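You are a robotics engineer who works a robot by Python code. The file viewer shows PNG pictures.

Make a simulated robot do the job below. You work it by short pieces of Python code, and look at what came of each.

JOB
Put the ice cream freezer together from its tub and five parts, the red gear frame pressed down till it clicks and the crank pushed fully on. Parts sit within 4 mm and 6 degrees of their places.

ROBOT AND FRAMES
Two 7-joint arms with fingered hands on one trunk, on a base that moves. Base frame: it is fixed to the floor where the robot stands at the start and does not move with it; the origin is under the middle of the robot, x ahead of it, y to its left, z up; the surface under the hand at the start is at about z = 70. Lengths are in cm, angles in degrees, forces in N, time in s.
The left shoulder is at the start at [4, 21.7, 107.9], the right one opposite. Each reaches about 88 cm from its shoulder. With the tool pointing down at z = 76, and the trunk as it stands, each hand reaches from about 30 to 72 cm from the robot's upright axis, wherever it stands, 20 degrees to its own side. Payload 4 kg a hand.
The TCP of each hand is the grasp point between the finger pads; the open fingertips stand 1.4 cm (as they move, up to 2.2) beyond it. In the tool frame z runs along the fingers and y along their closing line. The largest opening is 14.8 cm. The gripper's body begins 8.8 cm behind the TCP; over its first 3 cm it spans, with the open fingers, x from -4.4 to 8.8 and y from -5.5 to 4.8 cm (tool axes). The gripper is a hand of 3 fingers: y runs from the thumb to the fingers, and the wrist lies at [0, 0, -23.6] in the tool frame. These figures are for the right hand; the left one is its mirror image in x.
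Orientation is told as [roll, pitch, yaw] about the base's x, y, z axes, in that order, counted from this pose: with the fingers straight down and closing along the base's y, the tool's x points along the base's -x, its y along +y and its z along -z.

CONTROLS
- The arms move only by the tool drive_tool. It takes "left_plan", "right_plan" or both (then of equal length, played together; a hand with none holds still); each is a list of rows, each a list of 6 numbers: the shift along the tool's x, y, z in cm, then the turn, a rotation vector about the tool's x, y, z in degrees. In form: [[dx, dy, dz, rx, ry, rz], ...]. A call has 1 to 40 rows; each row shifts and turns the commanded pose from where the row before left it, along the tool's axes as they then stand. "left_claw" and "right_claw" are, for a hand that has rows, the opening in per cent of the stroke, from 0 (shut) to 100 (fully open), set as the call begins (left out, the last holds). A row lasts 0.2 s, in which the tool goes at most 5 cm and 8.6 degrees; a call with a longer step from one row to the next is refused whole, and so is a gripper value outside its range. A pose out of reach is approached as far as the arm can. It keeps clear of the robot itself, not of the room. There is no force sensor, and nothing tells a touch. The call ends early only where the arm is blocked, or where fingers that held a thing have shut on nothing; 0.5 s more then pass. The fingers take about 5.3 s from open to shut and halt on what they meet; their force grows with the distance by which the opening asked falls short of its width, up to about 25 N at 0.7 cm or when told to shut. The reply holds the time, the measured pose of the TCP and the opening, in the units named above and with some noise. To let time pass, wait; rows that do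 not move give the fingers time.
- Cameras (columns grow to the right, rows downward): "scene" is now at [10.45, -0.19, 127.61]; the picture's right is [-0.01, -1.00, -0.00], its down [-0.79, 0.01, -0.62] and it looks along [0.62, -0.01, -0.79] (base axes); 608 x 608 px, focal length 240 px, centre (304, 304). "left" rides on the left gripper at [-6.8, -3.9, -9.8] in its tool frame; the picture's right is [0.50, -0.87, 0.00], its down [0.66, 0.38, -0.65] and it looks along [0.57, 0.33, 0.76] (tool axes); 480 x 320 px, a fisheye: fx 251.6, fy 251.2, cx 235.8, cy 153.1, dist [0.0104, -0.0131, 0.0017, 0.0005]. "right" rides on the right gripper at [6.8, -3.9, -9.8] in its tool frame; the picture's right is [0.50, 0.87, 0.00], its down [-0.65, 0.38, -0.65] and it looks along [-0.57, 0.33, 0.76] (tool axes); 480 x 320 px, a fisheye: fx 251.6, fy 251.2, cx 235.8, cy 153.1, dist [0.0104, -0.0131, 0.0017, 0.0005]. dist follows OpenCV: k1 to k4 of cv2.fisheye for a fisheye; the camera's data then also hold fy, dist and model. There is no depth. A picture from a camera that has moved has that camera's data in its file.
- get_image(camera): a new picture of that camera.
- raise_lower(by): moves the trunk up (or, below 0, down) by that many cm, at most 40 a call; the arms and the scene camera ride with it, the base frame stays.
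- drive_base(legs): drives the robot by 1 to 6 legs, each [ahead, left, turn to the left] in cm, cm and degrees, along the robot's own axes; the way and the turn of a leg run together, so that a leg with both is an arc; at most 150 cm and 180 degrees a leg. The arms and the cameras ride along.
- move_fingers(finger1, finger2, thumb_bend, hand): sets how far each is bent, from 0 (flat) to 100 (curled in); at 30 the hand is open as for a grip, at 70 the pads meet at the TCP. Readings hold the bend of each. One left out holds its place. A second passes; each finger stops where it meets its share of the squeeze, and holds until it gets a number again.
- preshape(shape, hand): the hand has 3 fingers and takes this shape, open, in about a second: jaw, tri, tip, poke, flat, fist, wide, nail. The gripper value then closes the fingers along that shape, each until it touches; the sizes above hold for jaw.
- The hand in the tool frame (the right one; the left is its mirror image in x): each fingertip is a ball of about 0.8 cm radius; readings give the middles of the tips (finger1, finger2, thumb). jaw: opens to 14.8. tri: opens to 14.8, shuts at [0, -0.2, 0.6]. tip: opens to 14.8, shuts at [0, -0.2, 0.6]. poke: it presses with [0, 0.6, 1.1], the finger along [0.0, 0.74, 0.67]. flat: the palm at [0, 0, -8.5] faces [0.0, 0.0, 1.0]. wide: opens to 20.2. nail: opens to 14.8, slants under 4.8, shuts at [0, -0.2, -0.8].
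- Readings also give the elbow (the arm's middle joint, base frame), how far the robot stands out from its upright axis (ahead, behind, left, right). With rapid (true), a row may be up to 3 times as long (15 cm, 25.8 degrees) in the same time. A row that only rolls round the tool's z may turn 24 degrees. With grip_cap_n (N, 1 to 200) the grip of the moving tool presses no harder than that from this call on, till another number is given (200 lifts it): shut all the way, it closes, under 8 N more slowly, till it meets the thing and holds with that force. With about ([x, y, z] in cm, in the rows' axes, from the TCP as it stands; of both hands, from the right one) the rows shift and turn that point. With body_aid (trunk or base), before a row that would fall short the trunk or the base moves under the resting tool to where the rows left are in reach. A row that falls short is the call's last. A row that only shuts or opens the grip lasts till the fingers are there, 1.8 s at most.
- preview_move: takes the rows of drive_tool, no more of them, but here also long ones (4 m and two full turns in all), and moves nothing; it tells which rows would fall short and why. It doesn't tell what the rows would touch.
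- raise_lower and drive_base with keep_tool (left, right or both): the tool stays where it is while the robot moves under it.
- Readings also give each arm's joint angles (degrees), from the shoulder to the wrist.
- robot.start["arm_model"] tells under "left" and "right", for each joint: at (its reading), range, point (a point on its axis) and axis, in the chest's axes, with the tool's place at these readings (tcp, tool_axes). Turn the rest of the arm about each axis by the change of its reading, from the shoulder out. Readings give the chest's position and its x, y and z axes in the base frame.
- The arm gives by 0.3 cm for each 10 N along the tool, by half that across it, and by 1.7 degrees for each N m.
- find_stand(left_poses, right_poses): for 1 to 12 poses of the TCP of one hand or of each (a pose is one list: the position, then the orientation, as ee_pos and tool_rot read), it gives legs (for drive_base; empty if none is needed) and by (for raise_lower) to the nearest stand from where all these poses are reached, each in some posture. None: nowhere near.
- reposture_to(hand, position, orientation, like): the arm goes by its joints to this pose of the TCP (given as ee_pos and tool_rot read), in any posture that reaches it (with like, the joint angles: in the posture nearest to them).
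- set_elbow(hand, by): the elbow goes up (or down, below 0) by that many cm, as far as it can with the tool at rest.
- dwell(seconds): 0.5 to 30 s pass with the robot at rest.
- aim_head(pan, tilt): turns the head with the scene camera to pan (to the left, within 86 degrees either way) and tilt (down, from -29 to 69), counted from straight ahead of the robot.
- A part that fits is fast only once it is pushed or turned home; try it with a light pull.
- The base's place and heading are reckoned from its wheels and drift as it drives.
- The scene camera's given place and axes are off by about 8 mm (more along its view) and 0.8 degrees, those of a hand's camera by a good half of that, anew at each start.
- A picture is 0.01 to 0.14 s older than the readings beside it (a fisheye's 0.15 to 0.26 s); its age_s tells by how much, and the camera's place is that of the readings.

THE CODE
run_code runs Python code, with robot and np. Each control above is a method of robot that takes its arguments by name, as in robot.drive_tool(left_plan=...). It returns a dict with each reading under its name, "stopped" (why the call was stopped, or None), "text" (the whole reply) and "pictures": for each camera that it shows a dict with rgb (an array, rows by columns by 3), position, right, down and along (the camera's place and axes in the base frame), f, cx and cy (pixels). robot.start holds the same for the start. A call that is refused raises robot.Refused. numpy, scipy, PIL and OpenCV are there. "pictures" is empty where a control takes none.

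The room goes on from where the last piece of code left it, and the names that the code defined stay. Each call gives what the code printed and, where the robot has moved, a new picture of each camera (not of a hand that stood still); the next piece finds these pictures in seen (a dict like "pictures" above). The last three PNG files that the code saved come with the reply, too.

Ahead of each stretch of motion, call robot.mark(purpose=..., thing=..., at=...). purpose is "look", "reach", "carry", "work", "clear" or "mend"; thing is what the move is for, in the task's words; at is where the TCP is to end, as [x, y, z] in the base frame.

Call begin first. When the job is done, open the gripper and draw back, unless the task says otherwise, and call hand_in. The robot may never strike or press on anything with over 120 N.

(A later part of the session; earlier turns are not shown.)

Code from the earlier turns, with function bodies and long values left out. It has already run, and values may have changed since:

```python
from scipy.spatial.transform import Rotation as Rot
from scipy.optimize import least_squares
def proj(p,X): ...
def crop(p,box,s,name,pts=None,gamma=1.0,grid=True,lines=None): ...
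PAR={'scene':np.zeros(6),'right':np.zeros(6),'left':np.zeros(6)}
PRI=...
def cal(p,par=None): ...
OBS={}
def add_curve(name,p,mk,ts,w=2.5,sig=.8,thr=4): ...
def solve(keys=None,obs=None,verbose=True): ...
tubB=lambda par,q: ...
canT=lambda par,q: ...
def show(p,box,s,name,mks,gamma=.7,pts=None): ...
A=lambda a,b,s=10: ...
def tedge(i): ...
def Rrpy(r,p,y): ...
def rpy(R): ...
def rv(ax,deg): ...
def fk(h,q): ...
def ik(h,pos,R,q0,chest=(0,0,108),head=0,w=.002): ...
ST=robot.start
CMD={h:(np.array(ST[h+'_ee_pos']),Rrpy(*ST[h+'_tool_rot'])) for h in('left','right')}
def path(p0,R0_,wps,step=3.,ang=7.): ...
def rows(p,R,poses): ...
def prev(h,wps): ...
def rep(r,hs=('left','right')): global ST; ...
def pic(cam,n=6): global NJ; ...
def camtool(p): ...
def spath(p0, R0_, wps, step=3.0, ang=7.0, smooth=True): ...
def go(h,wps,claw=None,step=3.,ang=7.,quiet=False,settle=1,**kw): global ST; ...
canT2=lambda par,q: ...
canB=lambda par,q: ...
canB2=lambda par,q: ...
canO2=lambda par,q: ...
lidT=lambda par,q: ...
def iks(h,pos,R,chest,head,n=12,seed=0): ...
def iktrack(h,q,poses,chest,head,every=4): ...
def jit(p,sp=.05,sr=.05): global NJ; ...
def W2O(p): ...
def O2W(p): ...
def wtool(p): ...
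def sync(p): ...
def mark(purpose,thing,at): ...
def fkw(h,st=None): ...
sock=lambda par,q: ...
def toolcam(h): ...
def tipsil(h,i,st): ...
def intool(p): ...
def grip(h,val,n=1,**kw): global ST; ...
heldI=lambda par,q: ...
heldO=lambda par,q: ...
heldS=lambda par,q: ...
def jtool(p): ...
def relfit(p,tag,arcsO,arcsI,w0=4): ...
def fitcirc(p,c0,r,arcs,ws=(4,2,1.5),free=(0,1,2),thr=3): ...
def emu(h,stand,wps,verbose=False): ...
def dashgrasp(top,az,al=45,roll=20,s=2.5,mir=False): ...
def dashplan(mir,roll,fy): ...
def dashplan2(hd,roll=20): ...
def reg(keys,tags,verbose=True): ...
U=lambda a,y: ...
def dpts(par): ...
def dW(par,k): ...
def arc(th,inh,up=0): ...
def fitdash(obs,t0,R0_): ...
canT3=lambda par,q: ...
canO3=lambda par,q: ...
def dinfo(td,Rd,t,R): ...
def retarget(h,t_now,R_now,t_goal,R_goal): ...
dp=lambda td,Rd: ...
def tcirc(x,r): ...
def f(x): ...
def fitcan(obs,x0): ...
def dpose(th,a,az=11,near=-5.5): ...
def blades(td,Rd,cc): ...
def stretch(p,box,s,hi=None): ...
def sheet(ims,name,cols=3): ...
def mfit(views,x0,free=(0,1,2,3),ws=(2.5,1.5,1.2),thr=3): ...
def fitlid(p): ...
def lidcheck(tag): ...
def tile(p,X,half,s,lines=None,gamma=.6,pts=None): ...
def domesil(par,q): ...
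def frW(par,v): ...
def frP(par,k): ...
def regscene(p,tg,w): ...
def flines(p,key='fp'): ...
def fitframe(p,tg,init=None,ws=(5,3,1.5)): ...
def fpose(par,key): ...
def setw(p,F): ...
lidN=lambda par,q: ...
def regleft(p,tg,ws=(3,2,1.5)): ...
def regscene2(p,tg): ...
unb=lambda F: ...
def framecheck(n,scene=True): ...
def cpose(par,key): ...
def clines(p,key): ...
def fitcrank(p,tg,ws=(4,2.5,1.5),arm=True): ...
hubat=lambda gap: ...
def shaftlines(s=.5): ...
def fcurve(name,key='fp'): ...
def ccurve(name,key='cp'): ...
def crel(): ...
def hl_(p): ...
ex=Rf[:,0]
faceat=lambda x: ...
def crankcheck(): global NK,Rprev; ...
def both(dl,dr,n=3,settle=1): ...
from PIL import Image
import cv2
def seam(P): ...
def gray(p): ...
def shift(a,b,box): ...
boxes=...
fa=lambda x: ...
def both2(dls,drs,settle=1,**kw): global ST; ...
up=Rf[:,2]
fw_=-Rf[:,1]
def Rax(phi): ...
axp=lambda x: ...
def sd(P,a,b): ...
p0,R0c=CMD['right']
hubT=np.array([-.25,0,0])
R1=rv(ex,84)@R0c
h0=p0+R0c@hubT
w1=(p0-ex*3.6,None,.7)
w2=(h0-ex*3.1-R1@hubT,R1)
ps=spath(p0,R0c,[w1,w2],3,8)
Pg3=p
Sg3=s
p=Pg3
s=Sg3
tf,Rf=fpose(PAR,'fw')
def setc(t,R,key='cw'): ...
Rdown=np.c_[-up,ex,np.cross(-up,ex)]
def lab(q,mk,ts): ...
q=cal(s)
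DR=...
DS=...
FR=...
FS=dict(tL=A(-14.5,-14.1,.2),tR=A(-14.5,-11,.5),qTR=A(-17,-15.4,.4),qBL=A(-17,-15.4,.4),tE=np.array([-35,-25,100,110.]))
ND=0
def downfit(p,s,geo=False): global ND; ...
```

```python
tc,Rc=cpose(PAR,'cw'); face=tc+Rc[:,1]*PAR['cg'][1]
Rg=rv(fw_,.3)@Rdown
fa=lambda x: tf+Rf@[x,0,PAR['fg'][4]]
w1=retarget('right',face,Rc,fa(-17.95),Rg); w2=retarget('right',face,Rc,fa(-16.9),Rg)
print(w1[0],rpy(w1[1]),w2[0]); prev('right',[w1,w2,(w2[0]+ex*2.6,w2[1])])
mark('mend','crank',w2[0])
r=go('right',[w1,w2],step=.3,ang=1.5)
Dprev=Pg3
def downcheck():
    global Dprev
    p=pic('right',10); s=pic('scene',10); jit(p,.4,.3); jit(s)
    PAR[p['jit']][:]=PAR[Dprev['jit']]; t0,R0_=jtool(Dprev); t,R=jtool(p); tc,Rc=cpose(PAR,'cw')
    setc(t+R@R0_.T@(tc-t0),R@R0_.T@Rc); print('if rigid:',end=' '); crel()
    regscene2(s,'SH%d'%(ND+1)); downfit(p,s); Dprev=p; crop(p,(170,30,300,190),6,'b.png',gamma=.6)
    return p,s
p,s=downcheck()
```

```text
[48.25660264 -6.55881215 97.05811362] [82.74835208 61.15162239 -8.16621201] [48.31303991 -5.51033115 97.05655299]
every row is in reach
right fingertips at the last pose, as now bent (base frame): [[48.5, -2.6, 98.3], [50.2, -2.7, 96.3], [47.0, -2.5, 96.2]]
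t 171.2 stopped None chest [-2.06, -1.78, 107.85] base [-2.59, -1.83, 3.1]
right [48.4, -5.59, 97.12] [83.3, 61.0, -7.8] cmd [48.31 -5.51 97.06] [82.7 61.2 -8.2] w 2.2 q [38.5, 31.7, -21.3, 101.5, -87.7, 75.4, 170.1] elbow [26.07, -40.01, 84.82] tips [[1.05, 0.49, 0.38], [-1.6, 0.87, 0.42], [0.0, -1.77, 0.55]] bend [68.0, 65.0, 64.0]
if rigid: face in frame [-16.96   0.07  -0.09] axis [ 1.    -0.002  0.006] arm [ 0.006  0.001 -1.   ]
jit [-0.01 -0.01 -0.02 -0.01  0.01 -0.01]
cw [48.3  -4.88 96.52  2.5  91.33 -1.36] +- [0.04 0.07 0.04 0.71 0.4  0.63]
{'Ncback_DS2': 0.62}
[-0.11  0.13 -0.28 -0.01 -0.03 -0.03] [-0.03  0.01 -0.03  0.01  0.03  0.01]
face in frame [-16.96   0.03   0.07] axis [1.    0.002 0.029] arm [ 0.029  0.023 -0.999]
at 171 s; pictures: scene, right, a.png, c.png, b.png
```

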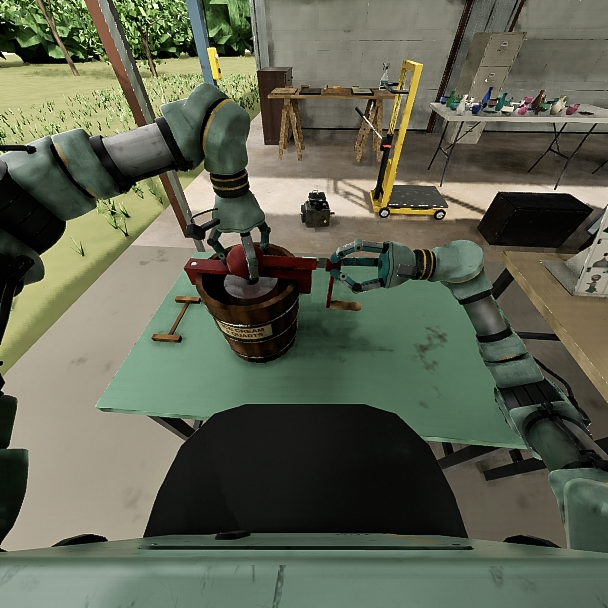

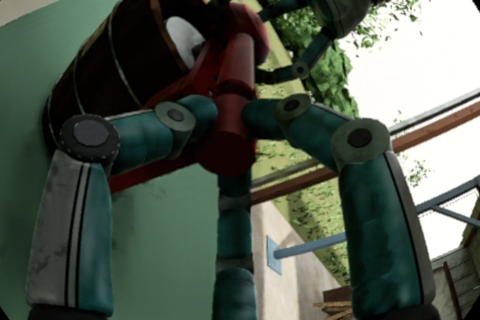

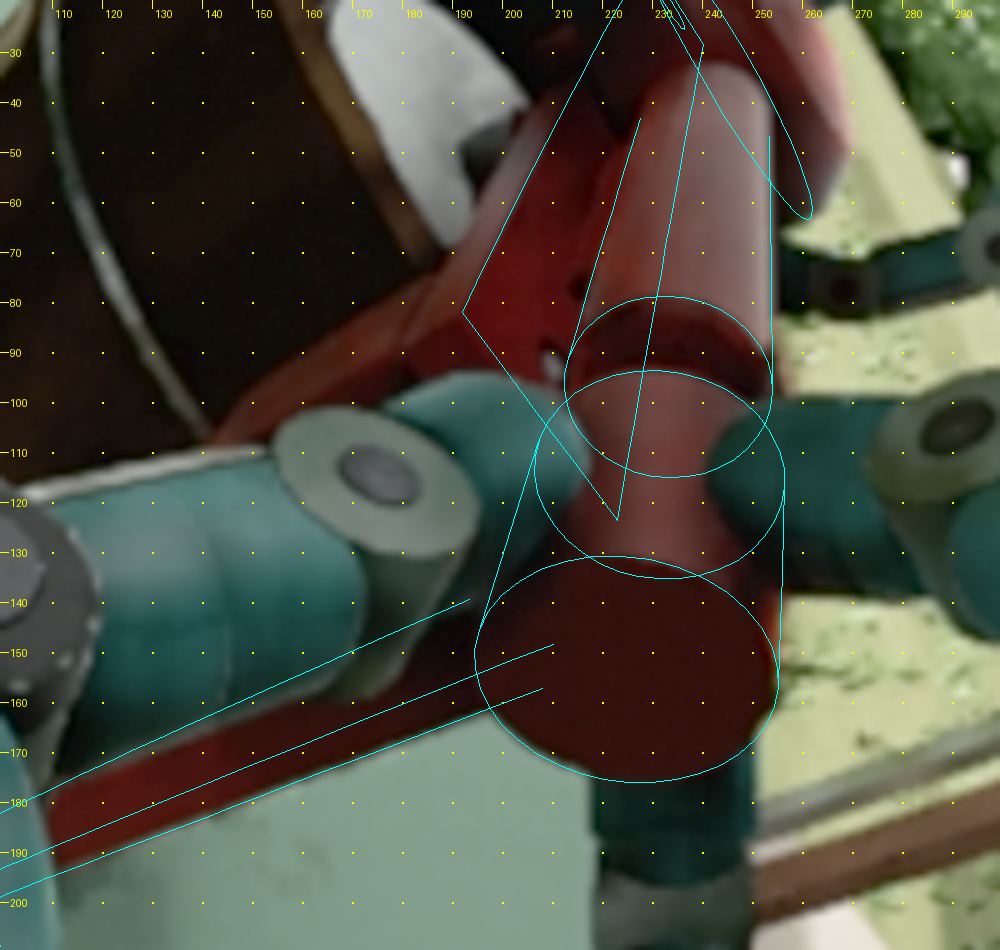

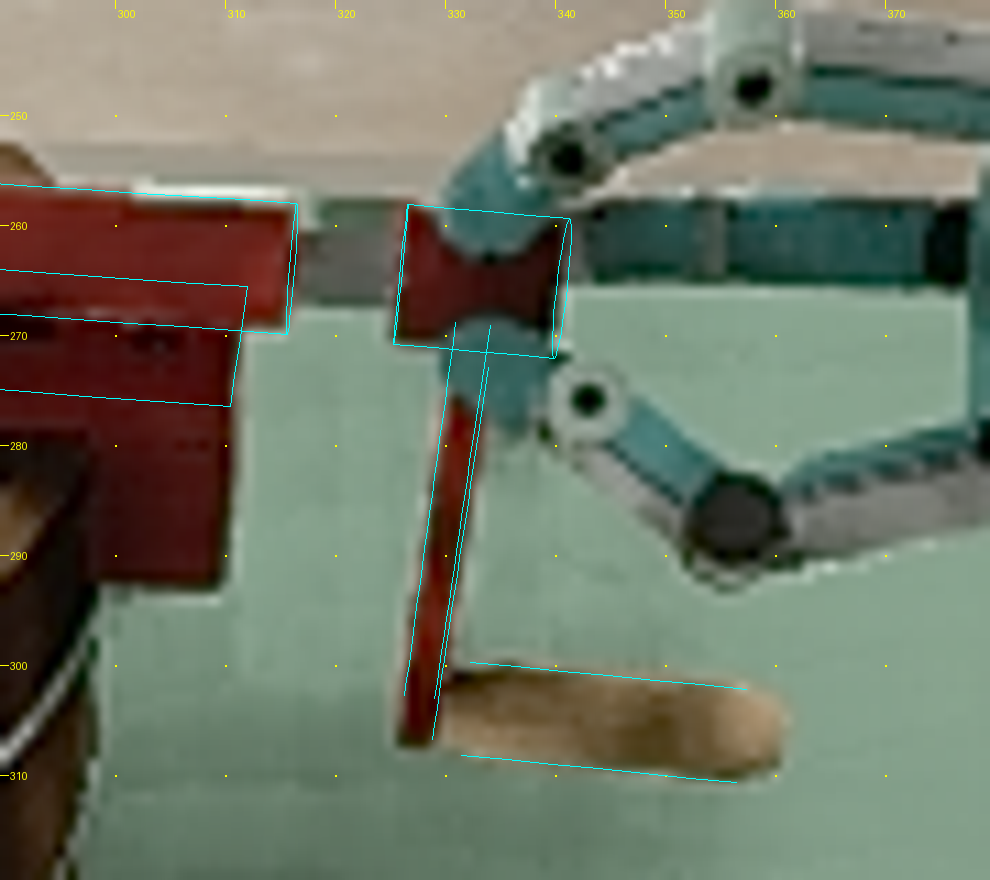

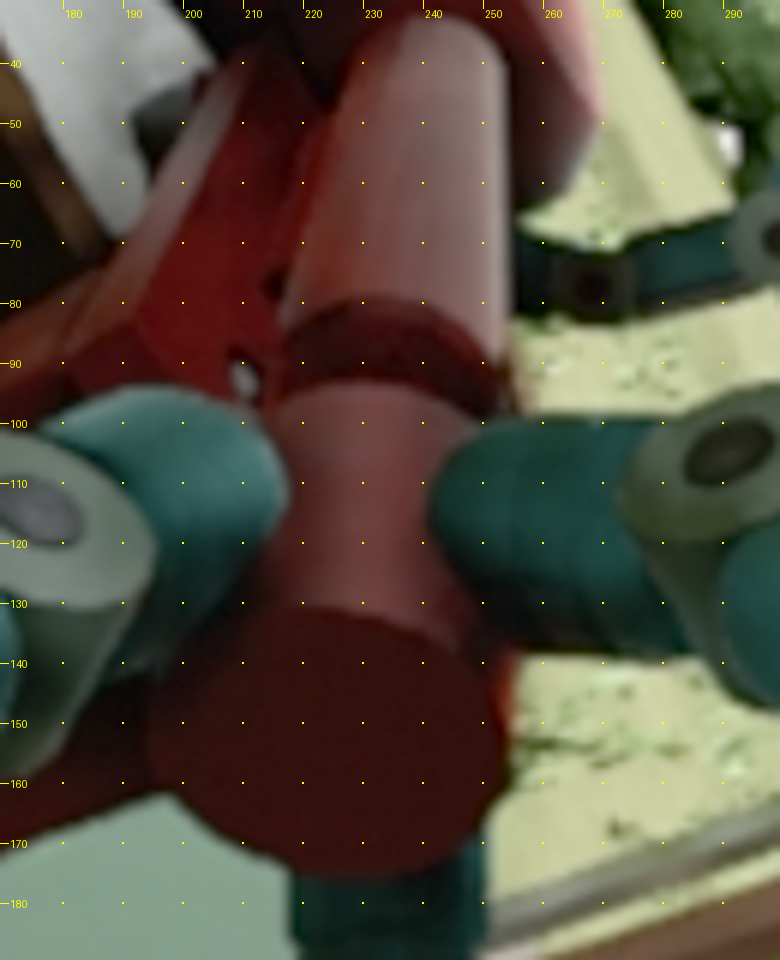

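```python
tc,Rc=cpose(PAR,'cw'); face=tc+Rc[:,1]*PAR['cg'][1]
Rg=rv(ex,-1.0)@rv(fw_,-.6)@Rc
w=retarget('right',face,Rc,face+ex*2.75,Rg)
mark('work','crank',w[0])
r=go('right',[w],step=.4,settle=2)
p=pic('right',10); s=pic('scene',10); Pd1=p; Sd1=s
crop(p,(130,20,330,200),5,'b.png',gamma=.6); crop(s,(290,240,380,320),11,'c.png',gamma=.6)
```

```text
t 174.0 stopped None chest [-2.09, -2.01, 107.91] base [-2.59, -1.84, 3.1]
right [48.54, -3.69, 97.33] [81.6, 59.8, -9.6] cmd [48.45 -2.76 97.08] [81.7 60.1 -9.1] w 2.26 q [40.2, 30.1, -23.6, 102.1, -90.3, 73.6, 172.3] elbow [26.77, -39.08, 84.91] tips [[1.05, 0.49, 0.38], [-1.65, 0.78, 0.51], [0.0, -1.77, 0.55]] bend [69.0, 65.0, 63.0]
at 174 s; pictures: scene, right, b.png, c.png
```

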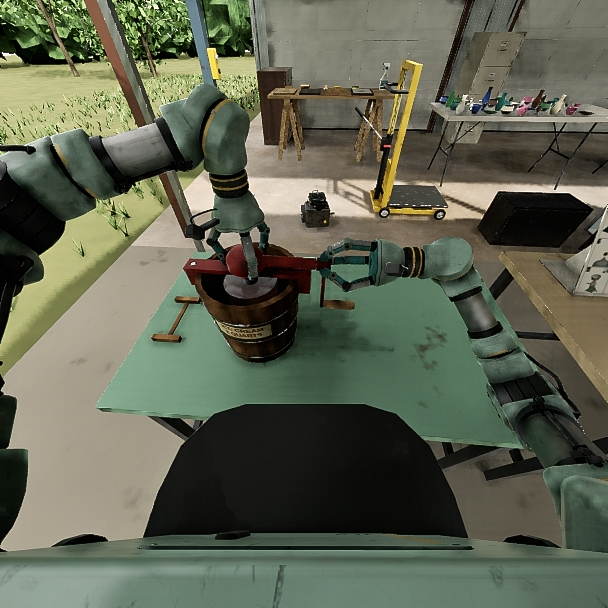

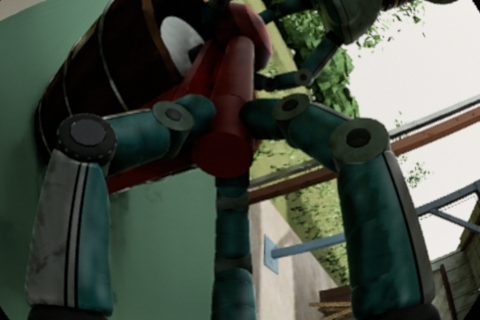

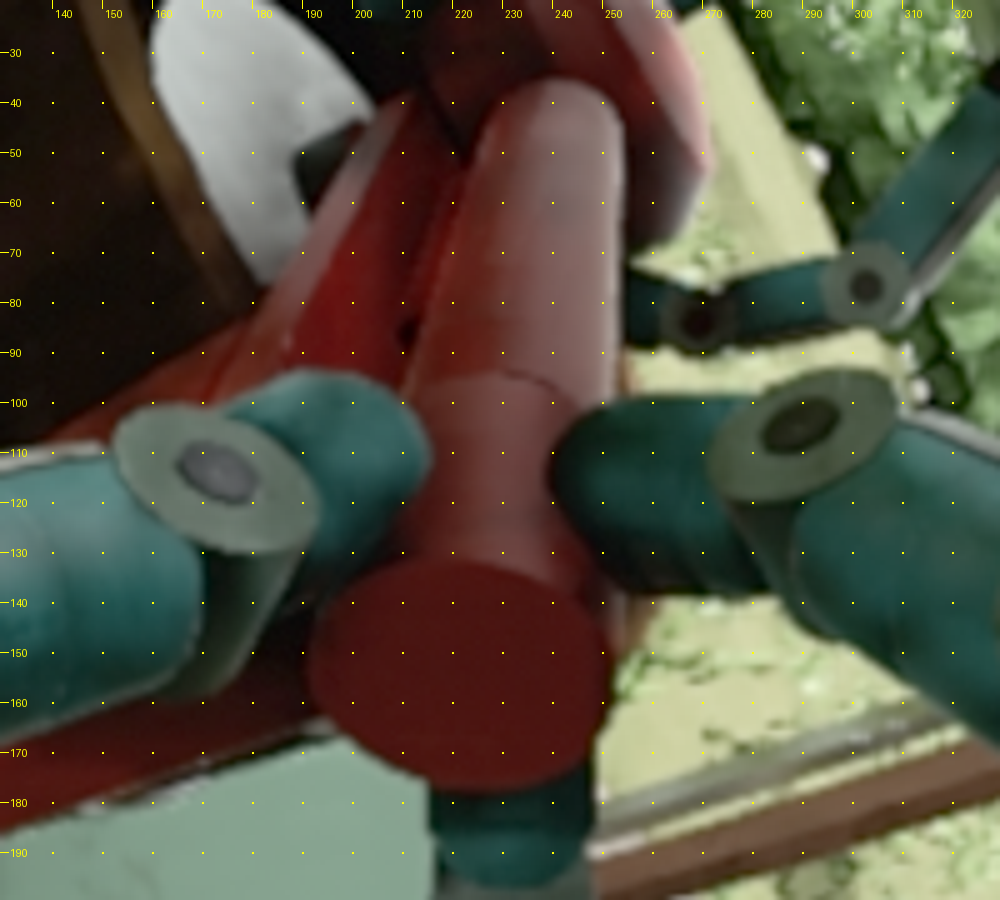

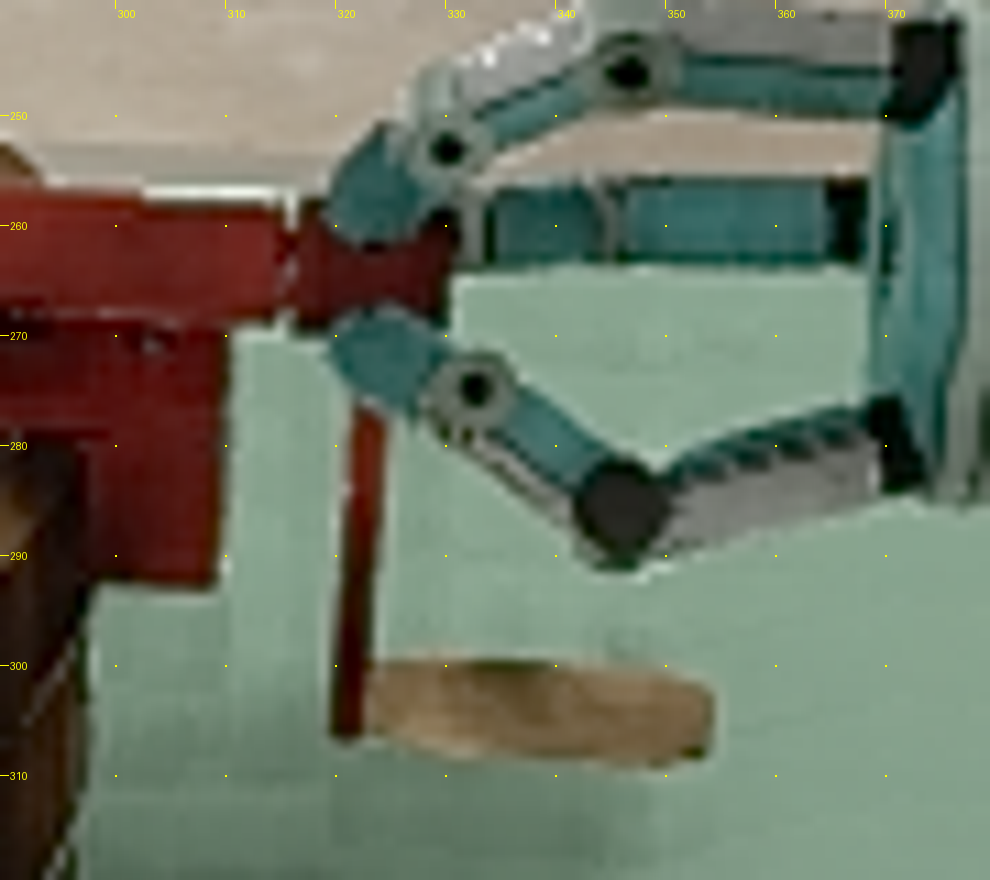

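```python
p0,Rr=CMD['right']
wps=[(p0-ex*.55,None,.25),(p0-ex*.75,None,.07),(p0-ex*5,None,1.6),(p0-ex*15+np.array([-2,0,3]),rv(ex,-15)@Rr,3)]
mark('clear','crank',wps[-1][0])
r=go('right',wps,claw=60)
p=pic('right',10); s=pic('scene',12); Pd2=p; Sd2=s; Lref=pic('left',10)
crop(p,(130,0,330,160),6,'b.png',gamma=.6); crop(s,(290,240,380,320),11,'c.png',gamma=.6); crop(Lref,(380,0,480,90),10,'a.png',gamma=.6)
```

```text
t 178.8 stopped None chest [-2.01, -1.92, 107.87] base [-2.59, -1.83, 3.1]
right [45.86, -18.0, 100.26] [84.3, 44.9, -7.4] cmd [ 45.65 -17.74 100.1 ] [83.9 45.2 -7.3] w 8.82 q [33.2, 45.1, -8.9, 102.3, -78.6, 85.9, 147.9] elbow [20.87, -47.91, 87.54] tips [[4.52, 2.61, 0.57], [-4.45, 2.6, 0.51], [0.0, -5.21, 0.62]] bend [46.0, 46.0, 46.0]
at 179 s; pictures: scene, right, b.png, c.png, a.png
```

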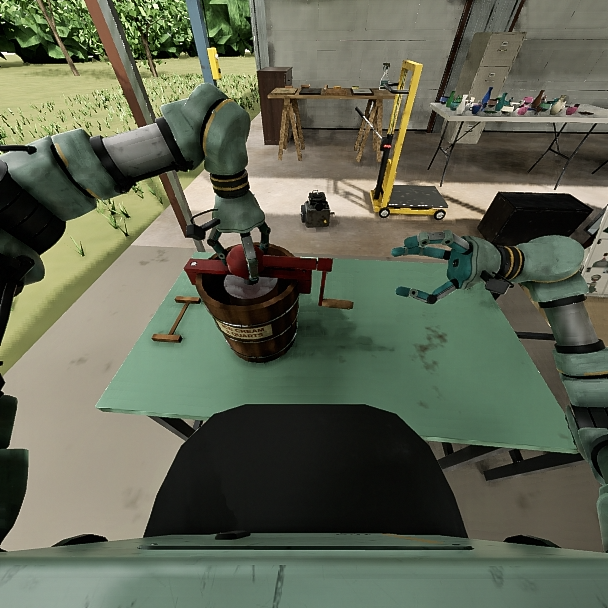

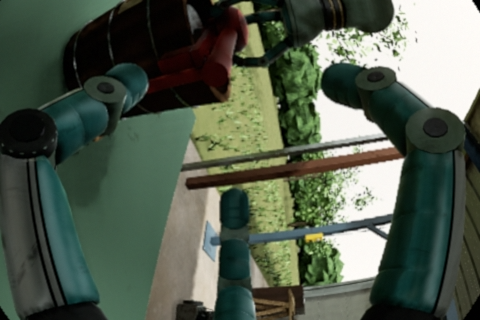

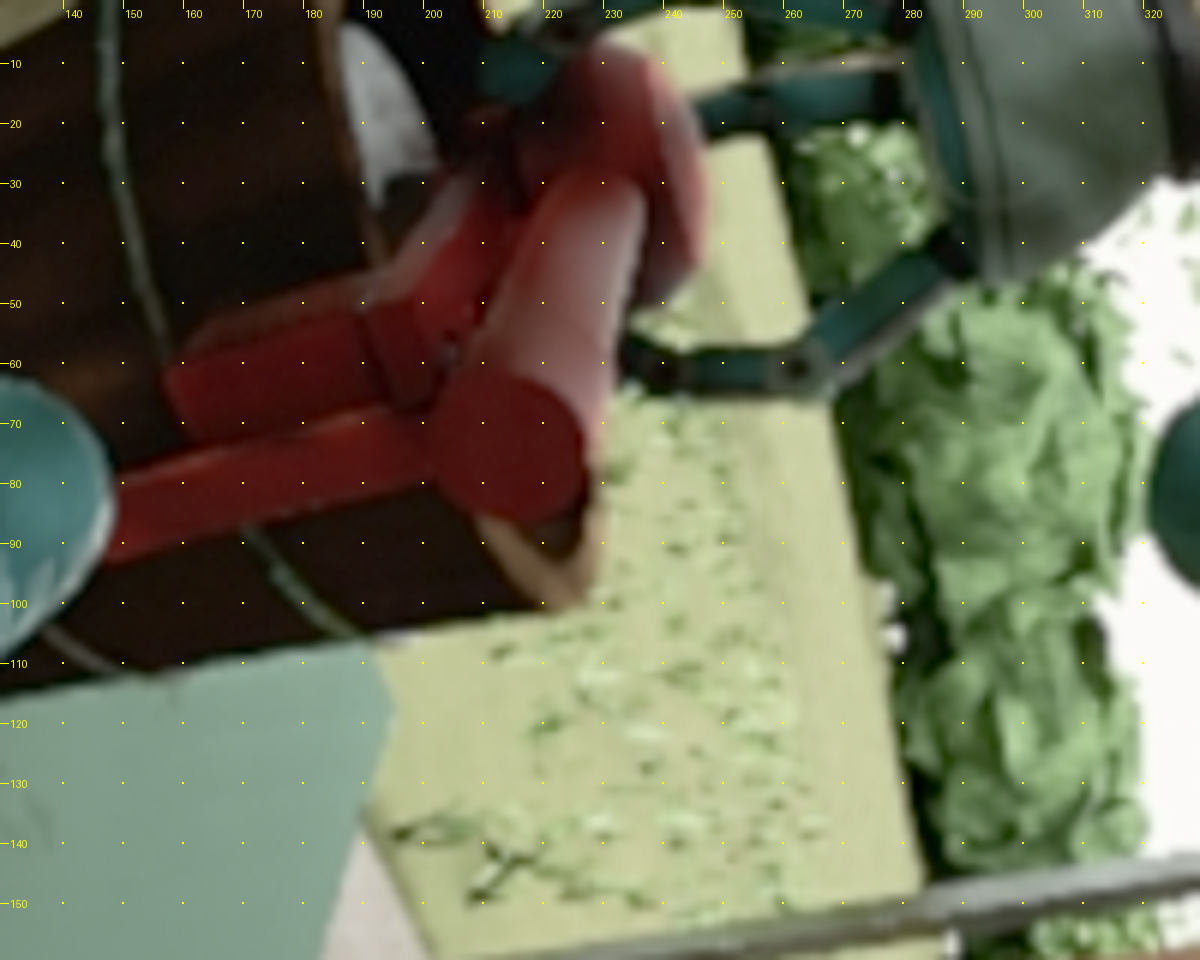

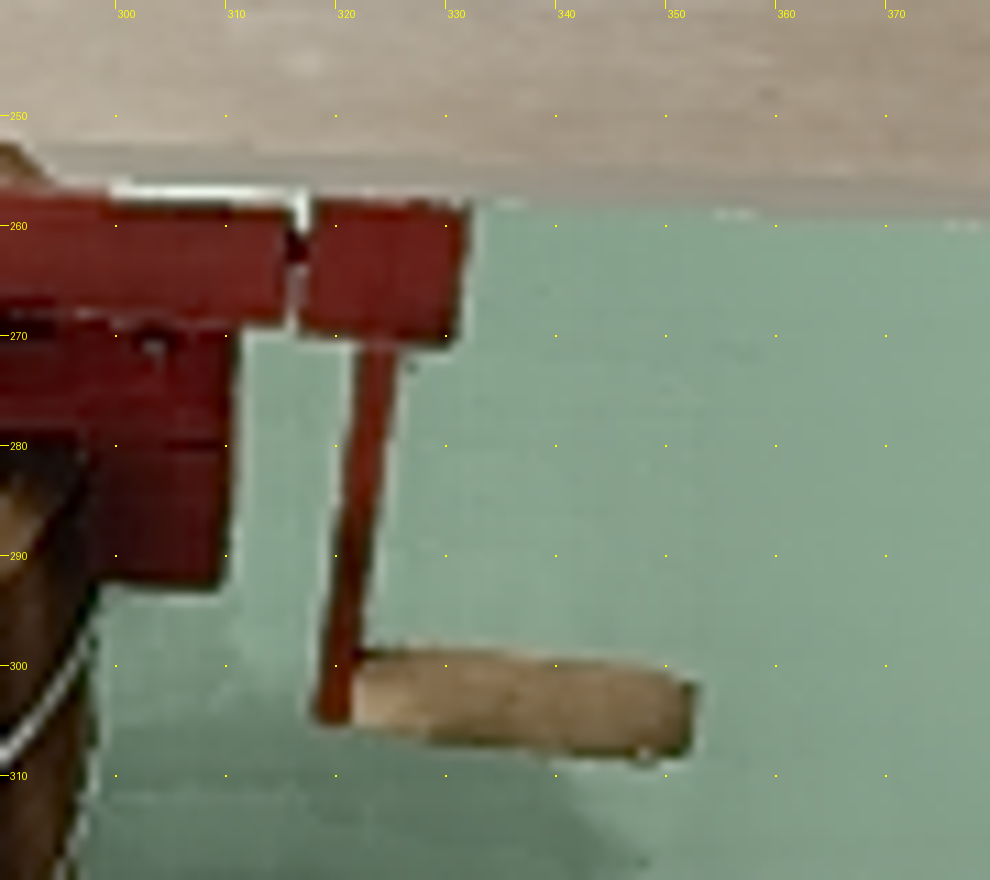

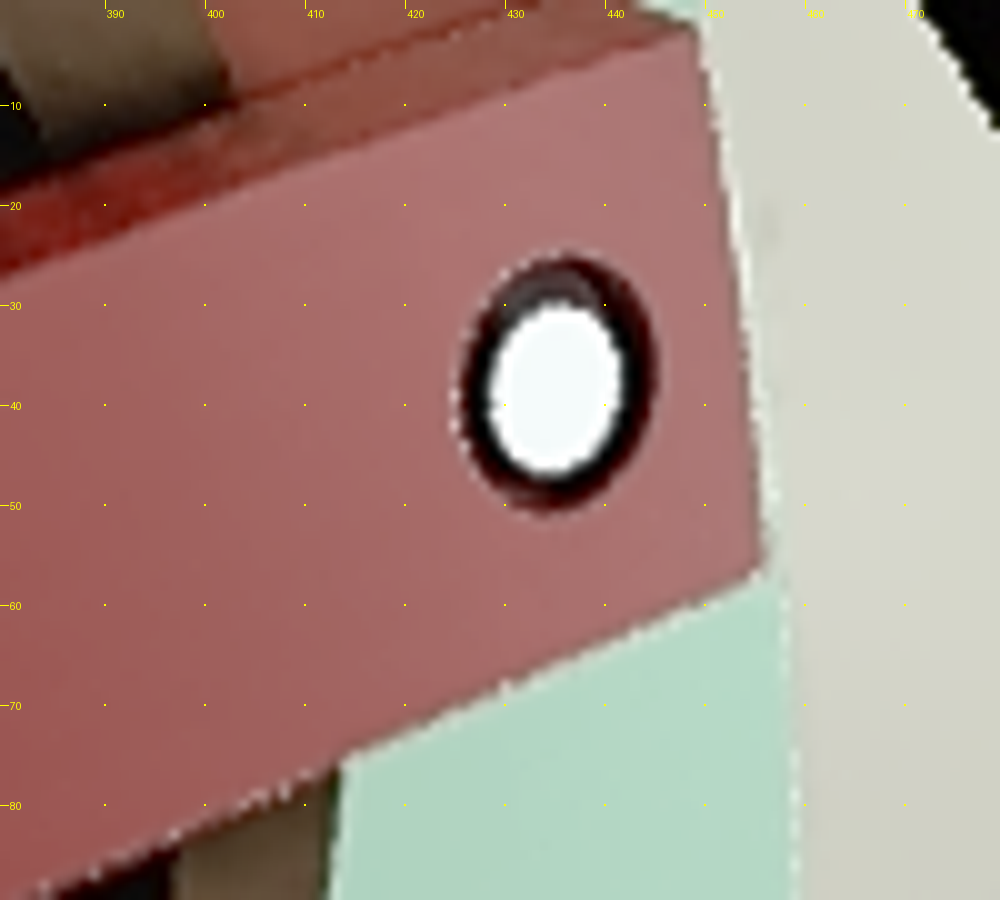

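```python
p=Pd2; s=Sd2; jit(p,.4,.3); jit(s); PAR[p['jit']][:]=PAR[Dprev['jit']]
setc(axp(-16.68),Rdown); regscene2(s,'SH9')
DR=dict(back=np.r_[A(40,320,15)],aTR=A(2.,7,.5),aBL=A(2.,7,.5)); FR=dict(tL=A(-14,-6,1),tR=A(-14.5,-6,1))
DS=dict(back=A(200,330,15),sM=np.array([-1.2,-1,-.8,.9,1.05,1.2]),sP=A(-1.2,1.2,.3),aTL=A(2.5,10.5,.6),aBR=A(2,9,.6),hP=A(-6.5,-2,.5),hM=A(-6.5,-2,.5))
FS=dict(tL=A(-14.5,-14.1,.2),tR=A(-14.5,-11,.5))
downfit(p,s)
crop(cal(p),(130,0,330,160),6,'b.png',gamma=.6,lines=flines(p,'fw')+clines(p,'cw'))
Ls={}
for n,o in OBS.items():
    if o[0]['cam']=='left': Ls[n.split('_')[-1]]=o[0]
print([(k,v['st'].get('t'),v['st'].get('left_ee_pos')) for k,v in Ls.items() if 'st' in v][-7:])
last=list(Ls.values())[-4:]+[Lref]
ims=[(255*(np.clip(cv2.resize(np.asarray(P['rgb'],np.float32)[10:70,412:460],None,fx=6,fy=6,interpolation=cv2.INTER_CUBIC),0,255)/255)**.6).astype(np.uint8) for P in last]
Image.fromarray(np.hstack(ims)).save('a.png')
```

```text
jit [-0.01 -0.01 -0.02 -0.01  0.02 -0.01]
cw [48.57 -3.1  96.45  2.57 89.79 -1.52] +- [0.17 0.08 0.13 0.81 0.46 0.97]
{'NcaBR_DS3': 0.68}
[ 0.09  0.25 -0.33 -0.07  0.03  0.02] [-0.02 -0.   -0.03 -0.    0.04 -0.  ]
face in frame [-15.16  -0.15  -0.  ] axis [ 1.    -0.001  0.03 ] arm [ 0.03  -0.004 -1.   ]
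[('L8', 112.5, [53.35, 39.99, 74.01]), ('L9', 116.0, [53.07, 39.41, 100.51]), ('L10', 119.4, [49.26, 13.49, 98.13]), ('L11', 121.3, [49.49, 13.23, 96.39]), ('L12', 122.9, [49.47, 13.18, 96.19]), ('L13', 124.6, [49.5, 13.12, 96.32]), ('L14', 139.2, [49.61, 13.15, 96.27])]
at 179 s; pictures: c.png, b.png, a.png
```

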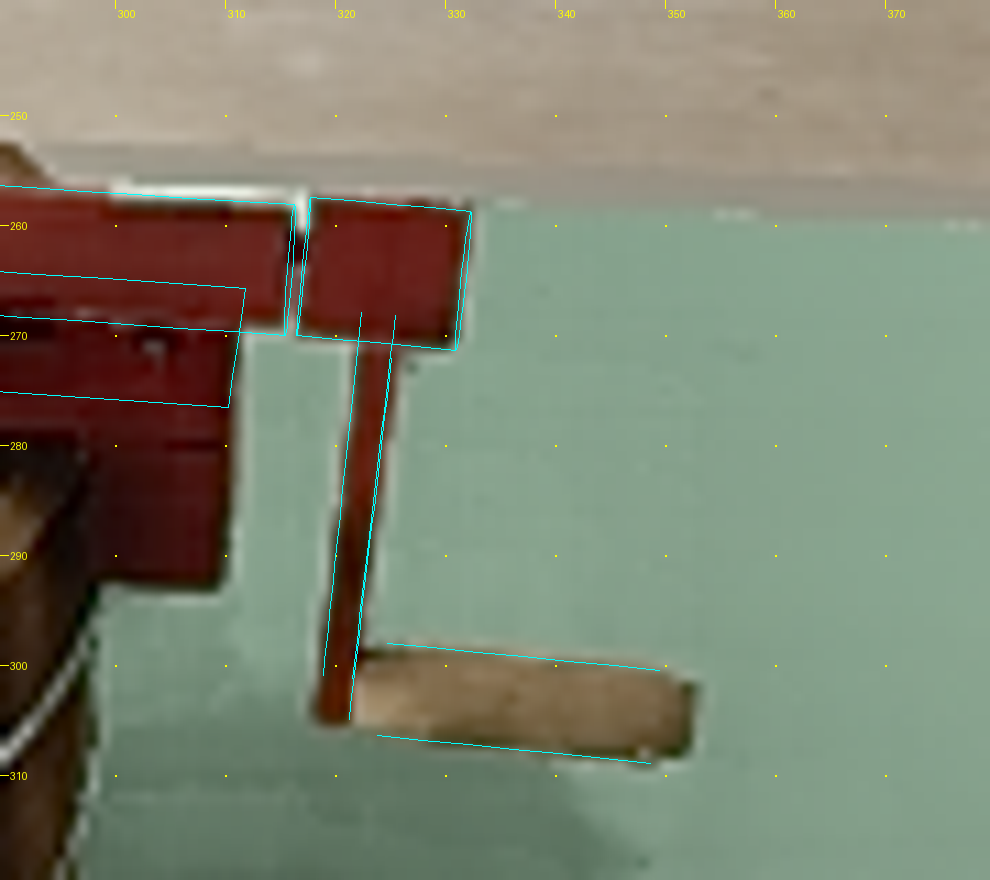

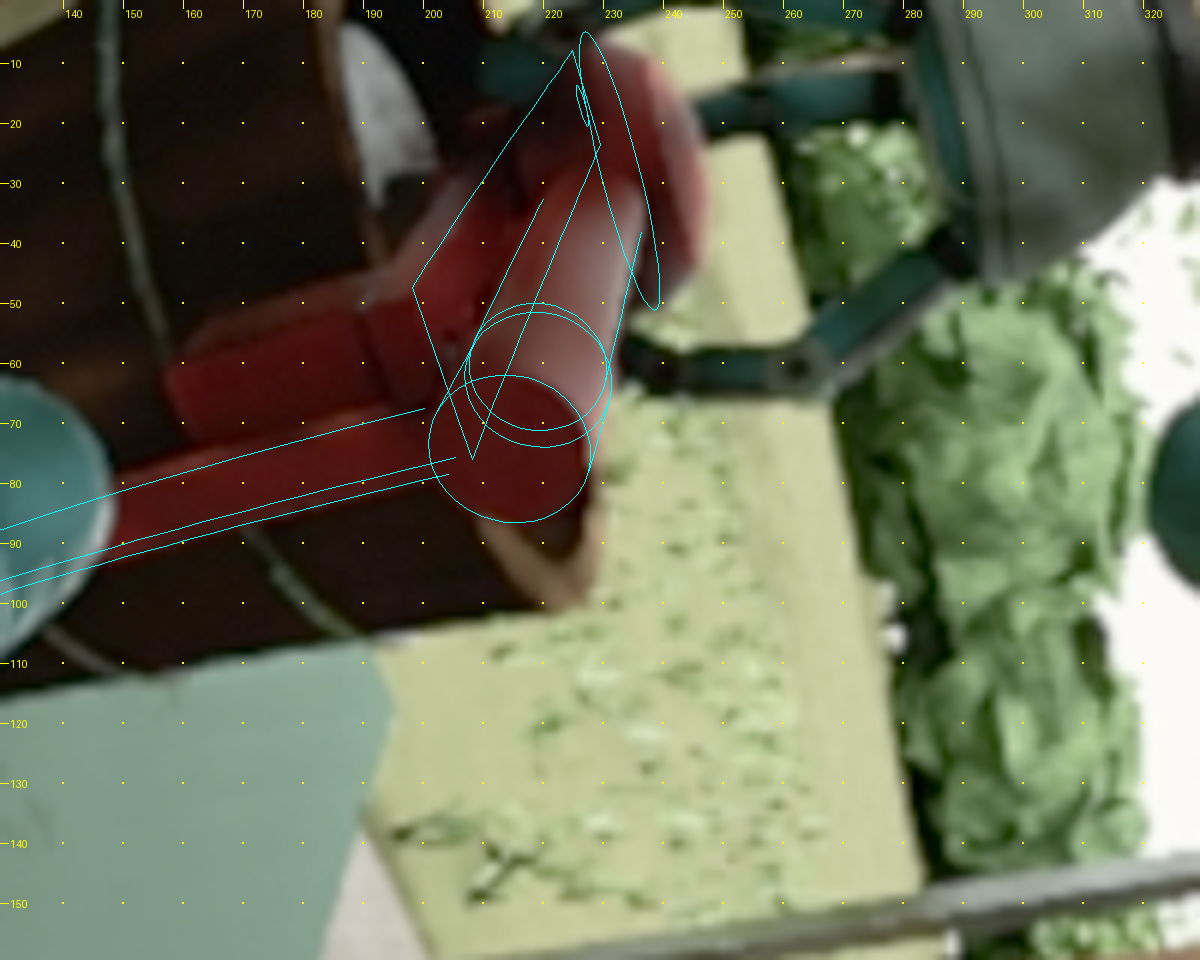

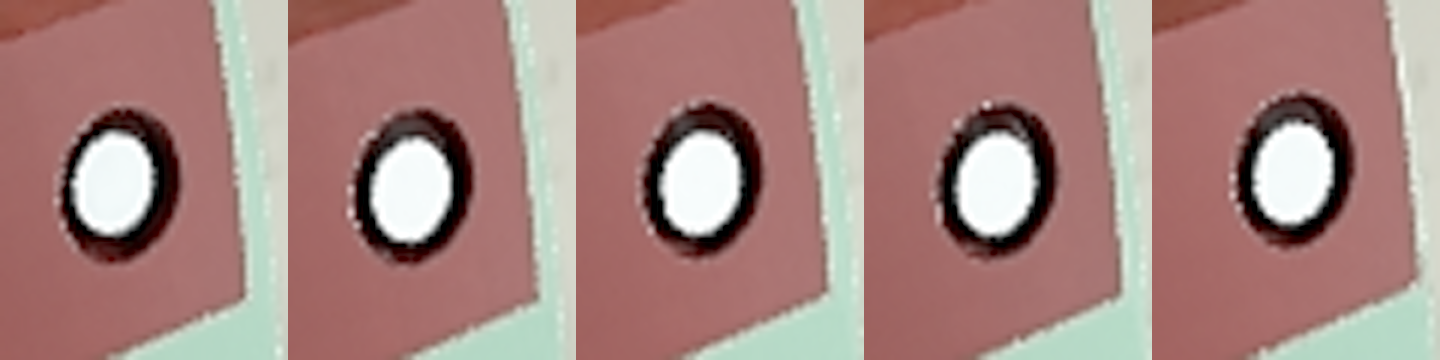

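```python
bx={k:boxes[k] for k in('stand','tubbase','label','tubtop','frameL','frameR','lhand')}
for k,b in bx.items(): print('%8s'%k,'pushed',shift(gray(Dprev and OBS['tubI_SH2'][0]),gray(Sd1),b),'now',shift(gray(OBS['tubI_SH2'][0]),gray(Sd2),b))
print(CMD['left'][0], ST['left_fingertips'], ST['left_elbow'])
pl0,Rl=CMD['left']
wl=[(pl0+[0,0,.3],None,.08),(pl0+[0,0,8],None,2),(np.array([44,30,109.]),rv([0,0,1],15)@Rl)]
prev('left',wl)
```

```text
stand pushed [-0.29  0.09] now [-0.03  0.08]
 tubbase pushed [-0.43 -0.11] now [-0.08 -0.02]
   label pushed [-0.42  0.01] now [-0.01  0.1 ]
  tubtop pushed [-0.54 -0.01] now [-0.16  0.08]
  frameL pushed [-0.6   0.12] now [-0.05  0.15]
  frameR pushed [-0.6  -0.15] now [ 0.02 -0.01]
   lhand pushed [-0.63  0.14] now [0.08 0.22]
[49.57193753 13.150217   96.10022295] [[-3.92, 1.88, 0.53], [3.61, 1.68, 0.55], [0.03, -4.8, 0.52]] [32.65, 35.39, 115.34]
every row is in reach
left fingertips at the last pose, as now bent (base frame): [[40.6, 27.2, 108.5], [47.9, 28.8, 108.5], [43.1, 34.5, 108.5]]
at 179 s; pictures: scene
```

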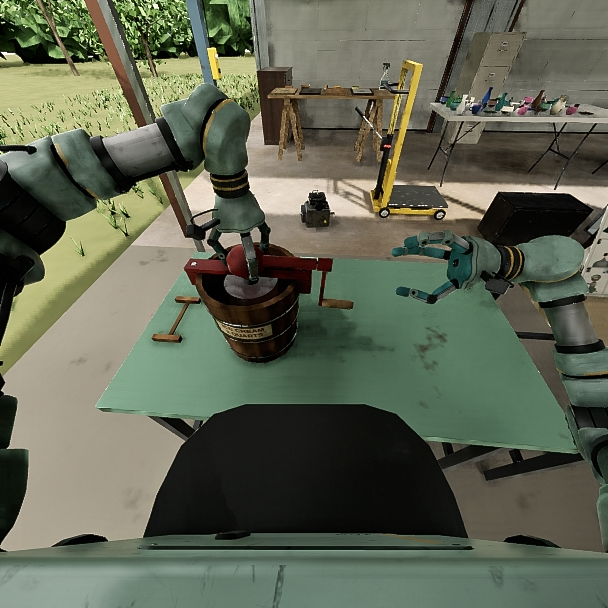

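```python
wl=[(pl0+[0,0,.3],None,.06),(pl0+[0,0,8],None,2),(np.array([45,30,109.]),None)]
mark('clear','red gear frame',wl[-1][0])
r=go('left',wl,claw=78)
s=pic('scene',12); pl=pic('left',8); Sfin=s
for k,b in dict(bx,hub=(312,252,338,275),handle=(314,292,358,314)).items():
    if k!='lhand': print('%8s'%k,shift(gray(Sd2),gray(s),b))
crop(s,(140,220,380,380),5,'a.png',gamma=.7); crop(s,(290,240,380,320),11,'c.png',gamma=.6); crop(pl,(0,0,320,220),4,'b.png',gamma=.6)
```

```text
t 184.0 stopped None chest [-2.14, -1.91, 107.84] base [-2.59, -1.83, 3.1]
left [45.13, 29.68, 108.97] [0.7, 0.2, 176.7] cmd [ 45.  30. 109.] [  0.7   0.2 176.5] w 11.57 q [124.2, 44.1, -99.0, 85.4, -116.5, 134.8, 76.1] elbow [22.82, 44.4, 123.6] tips [[-5.69, 3.17, 0.69], [5.63, 3.3, 0.64], [0.03, -6.47, 0.61]] bend [39.0, 39.0, 39.0]
   stand [ 0.14 -0.04]
 tubbase [0.01 0.09]
   label [ 0.05 -0.17]
  tubtop [-0.11 -0.03]
  frameL [ 0.12 -0.04]
  frameR [0.1  0.01]
     hub [-0.01 -0.1 ]
  handle [0.09 0.11]
at 184 s; pictures: scene, left, a.png, c.png, b.png
```

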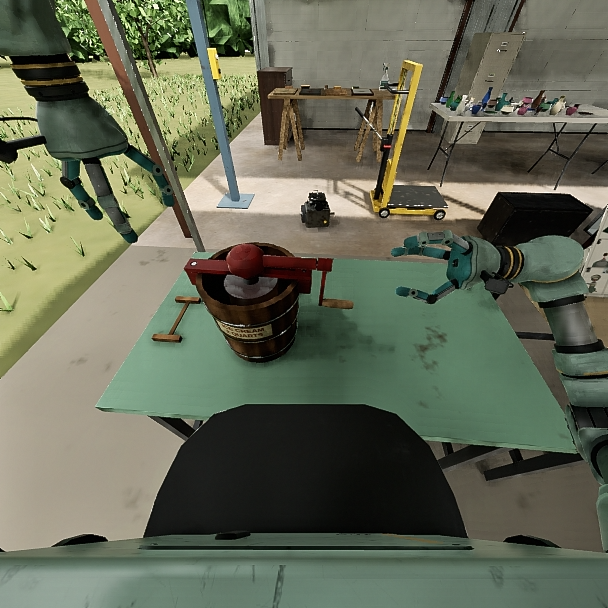

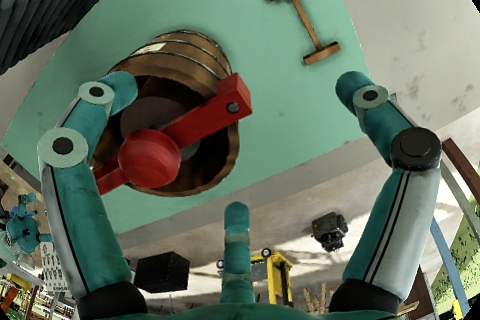

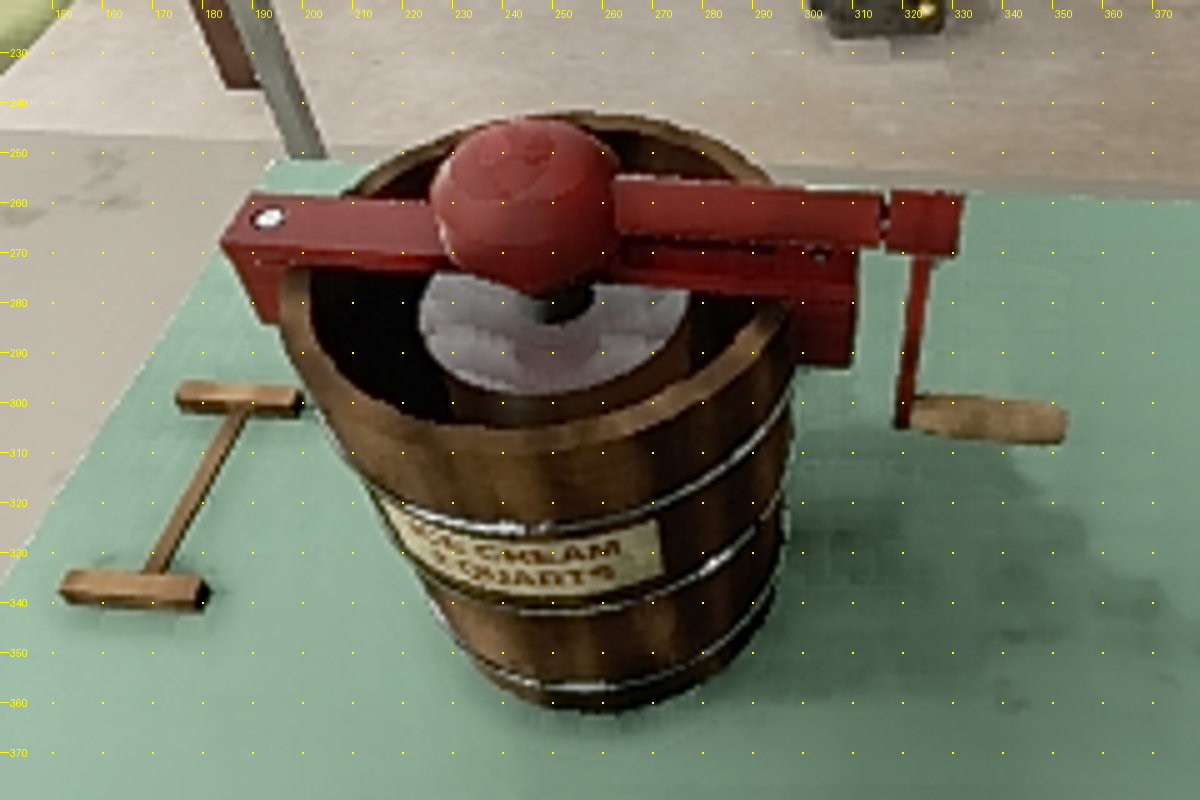

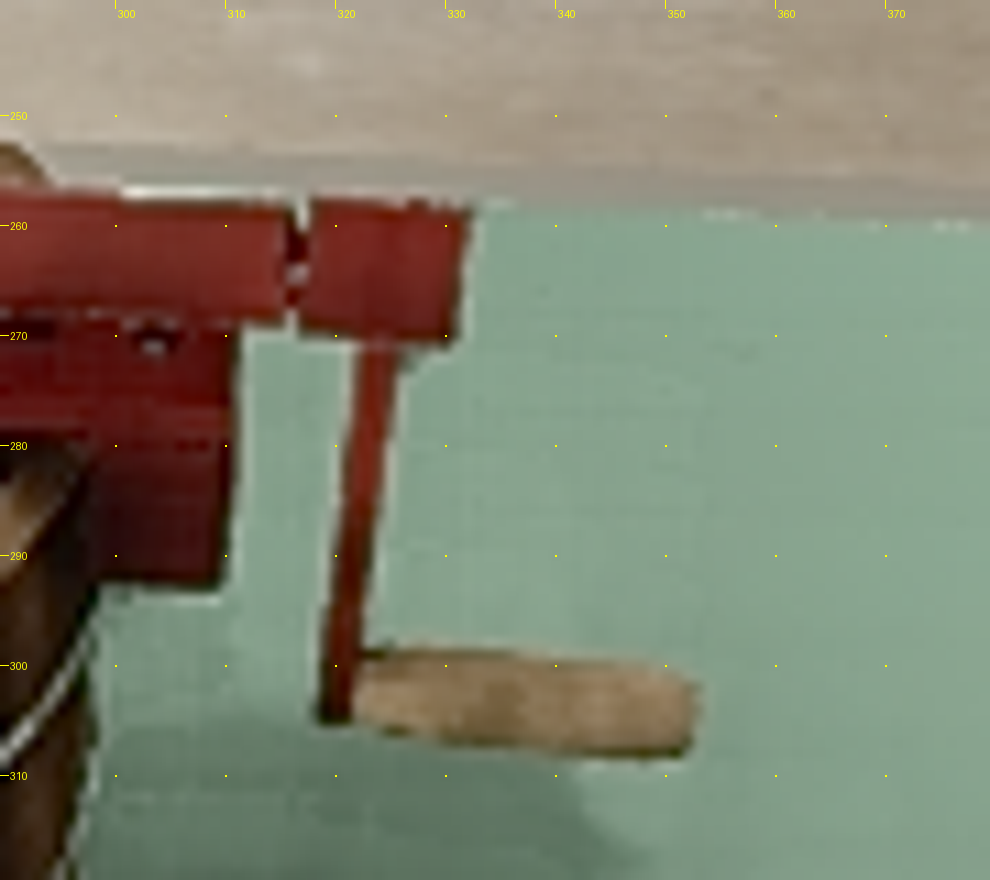

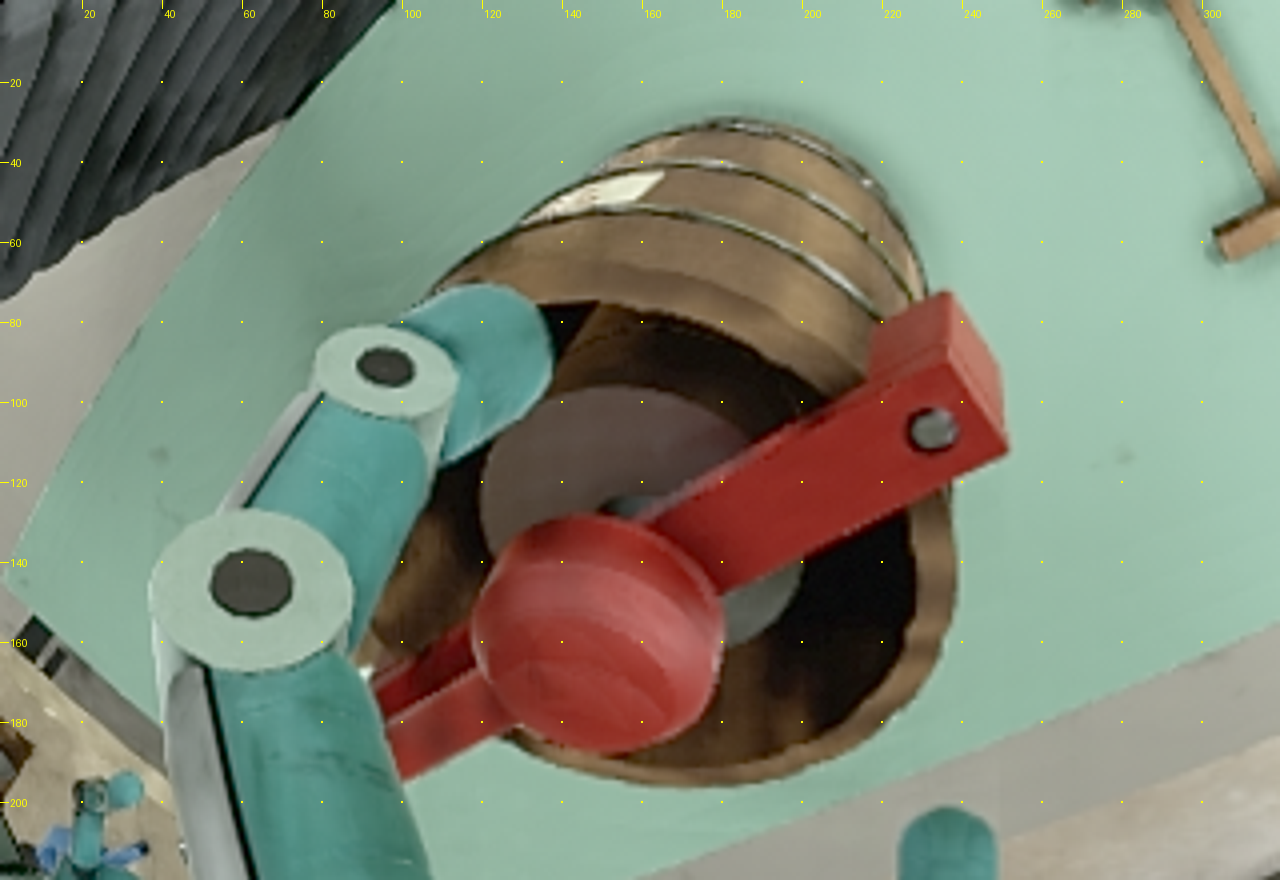

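Request:
hand_in()

```text
Handed in.
```

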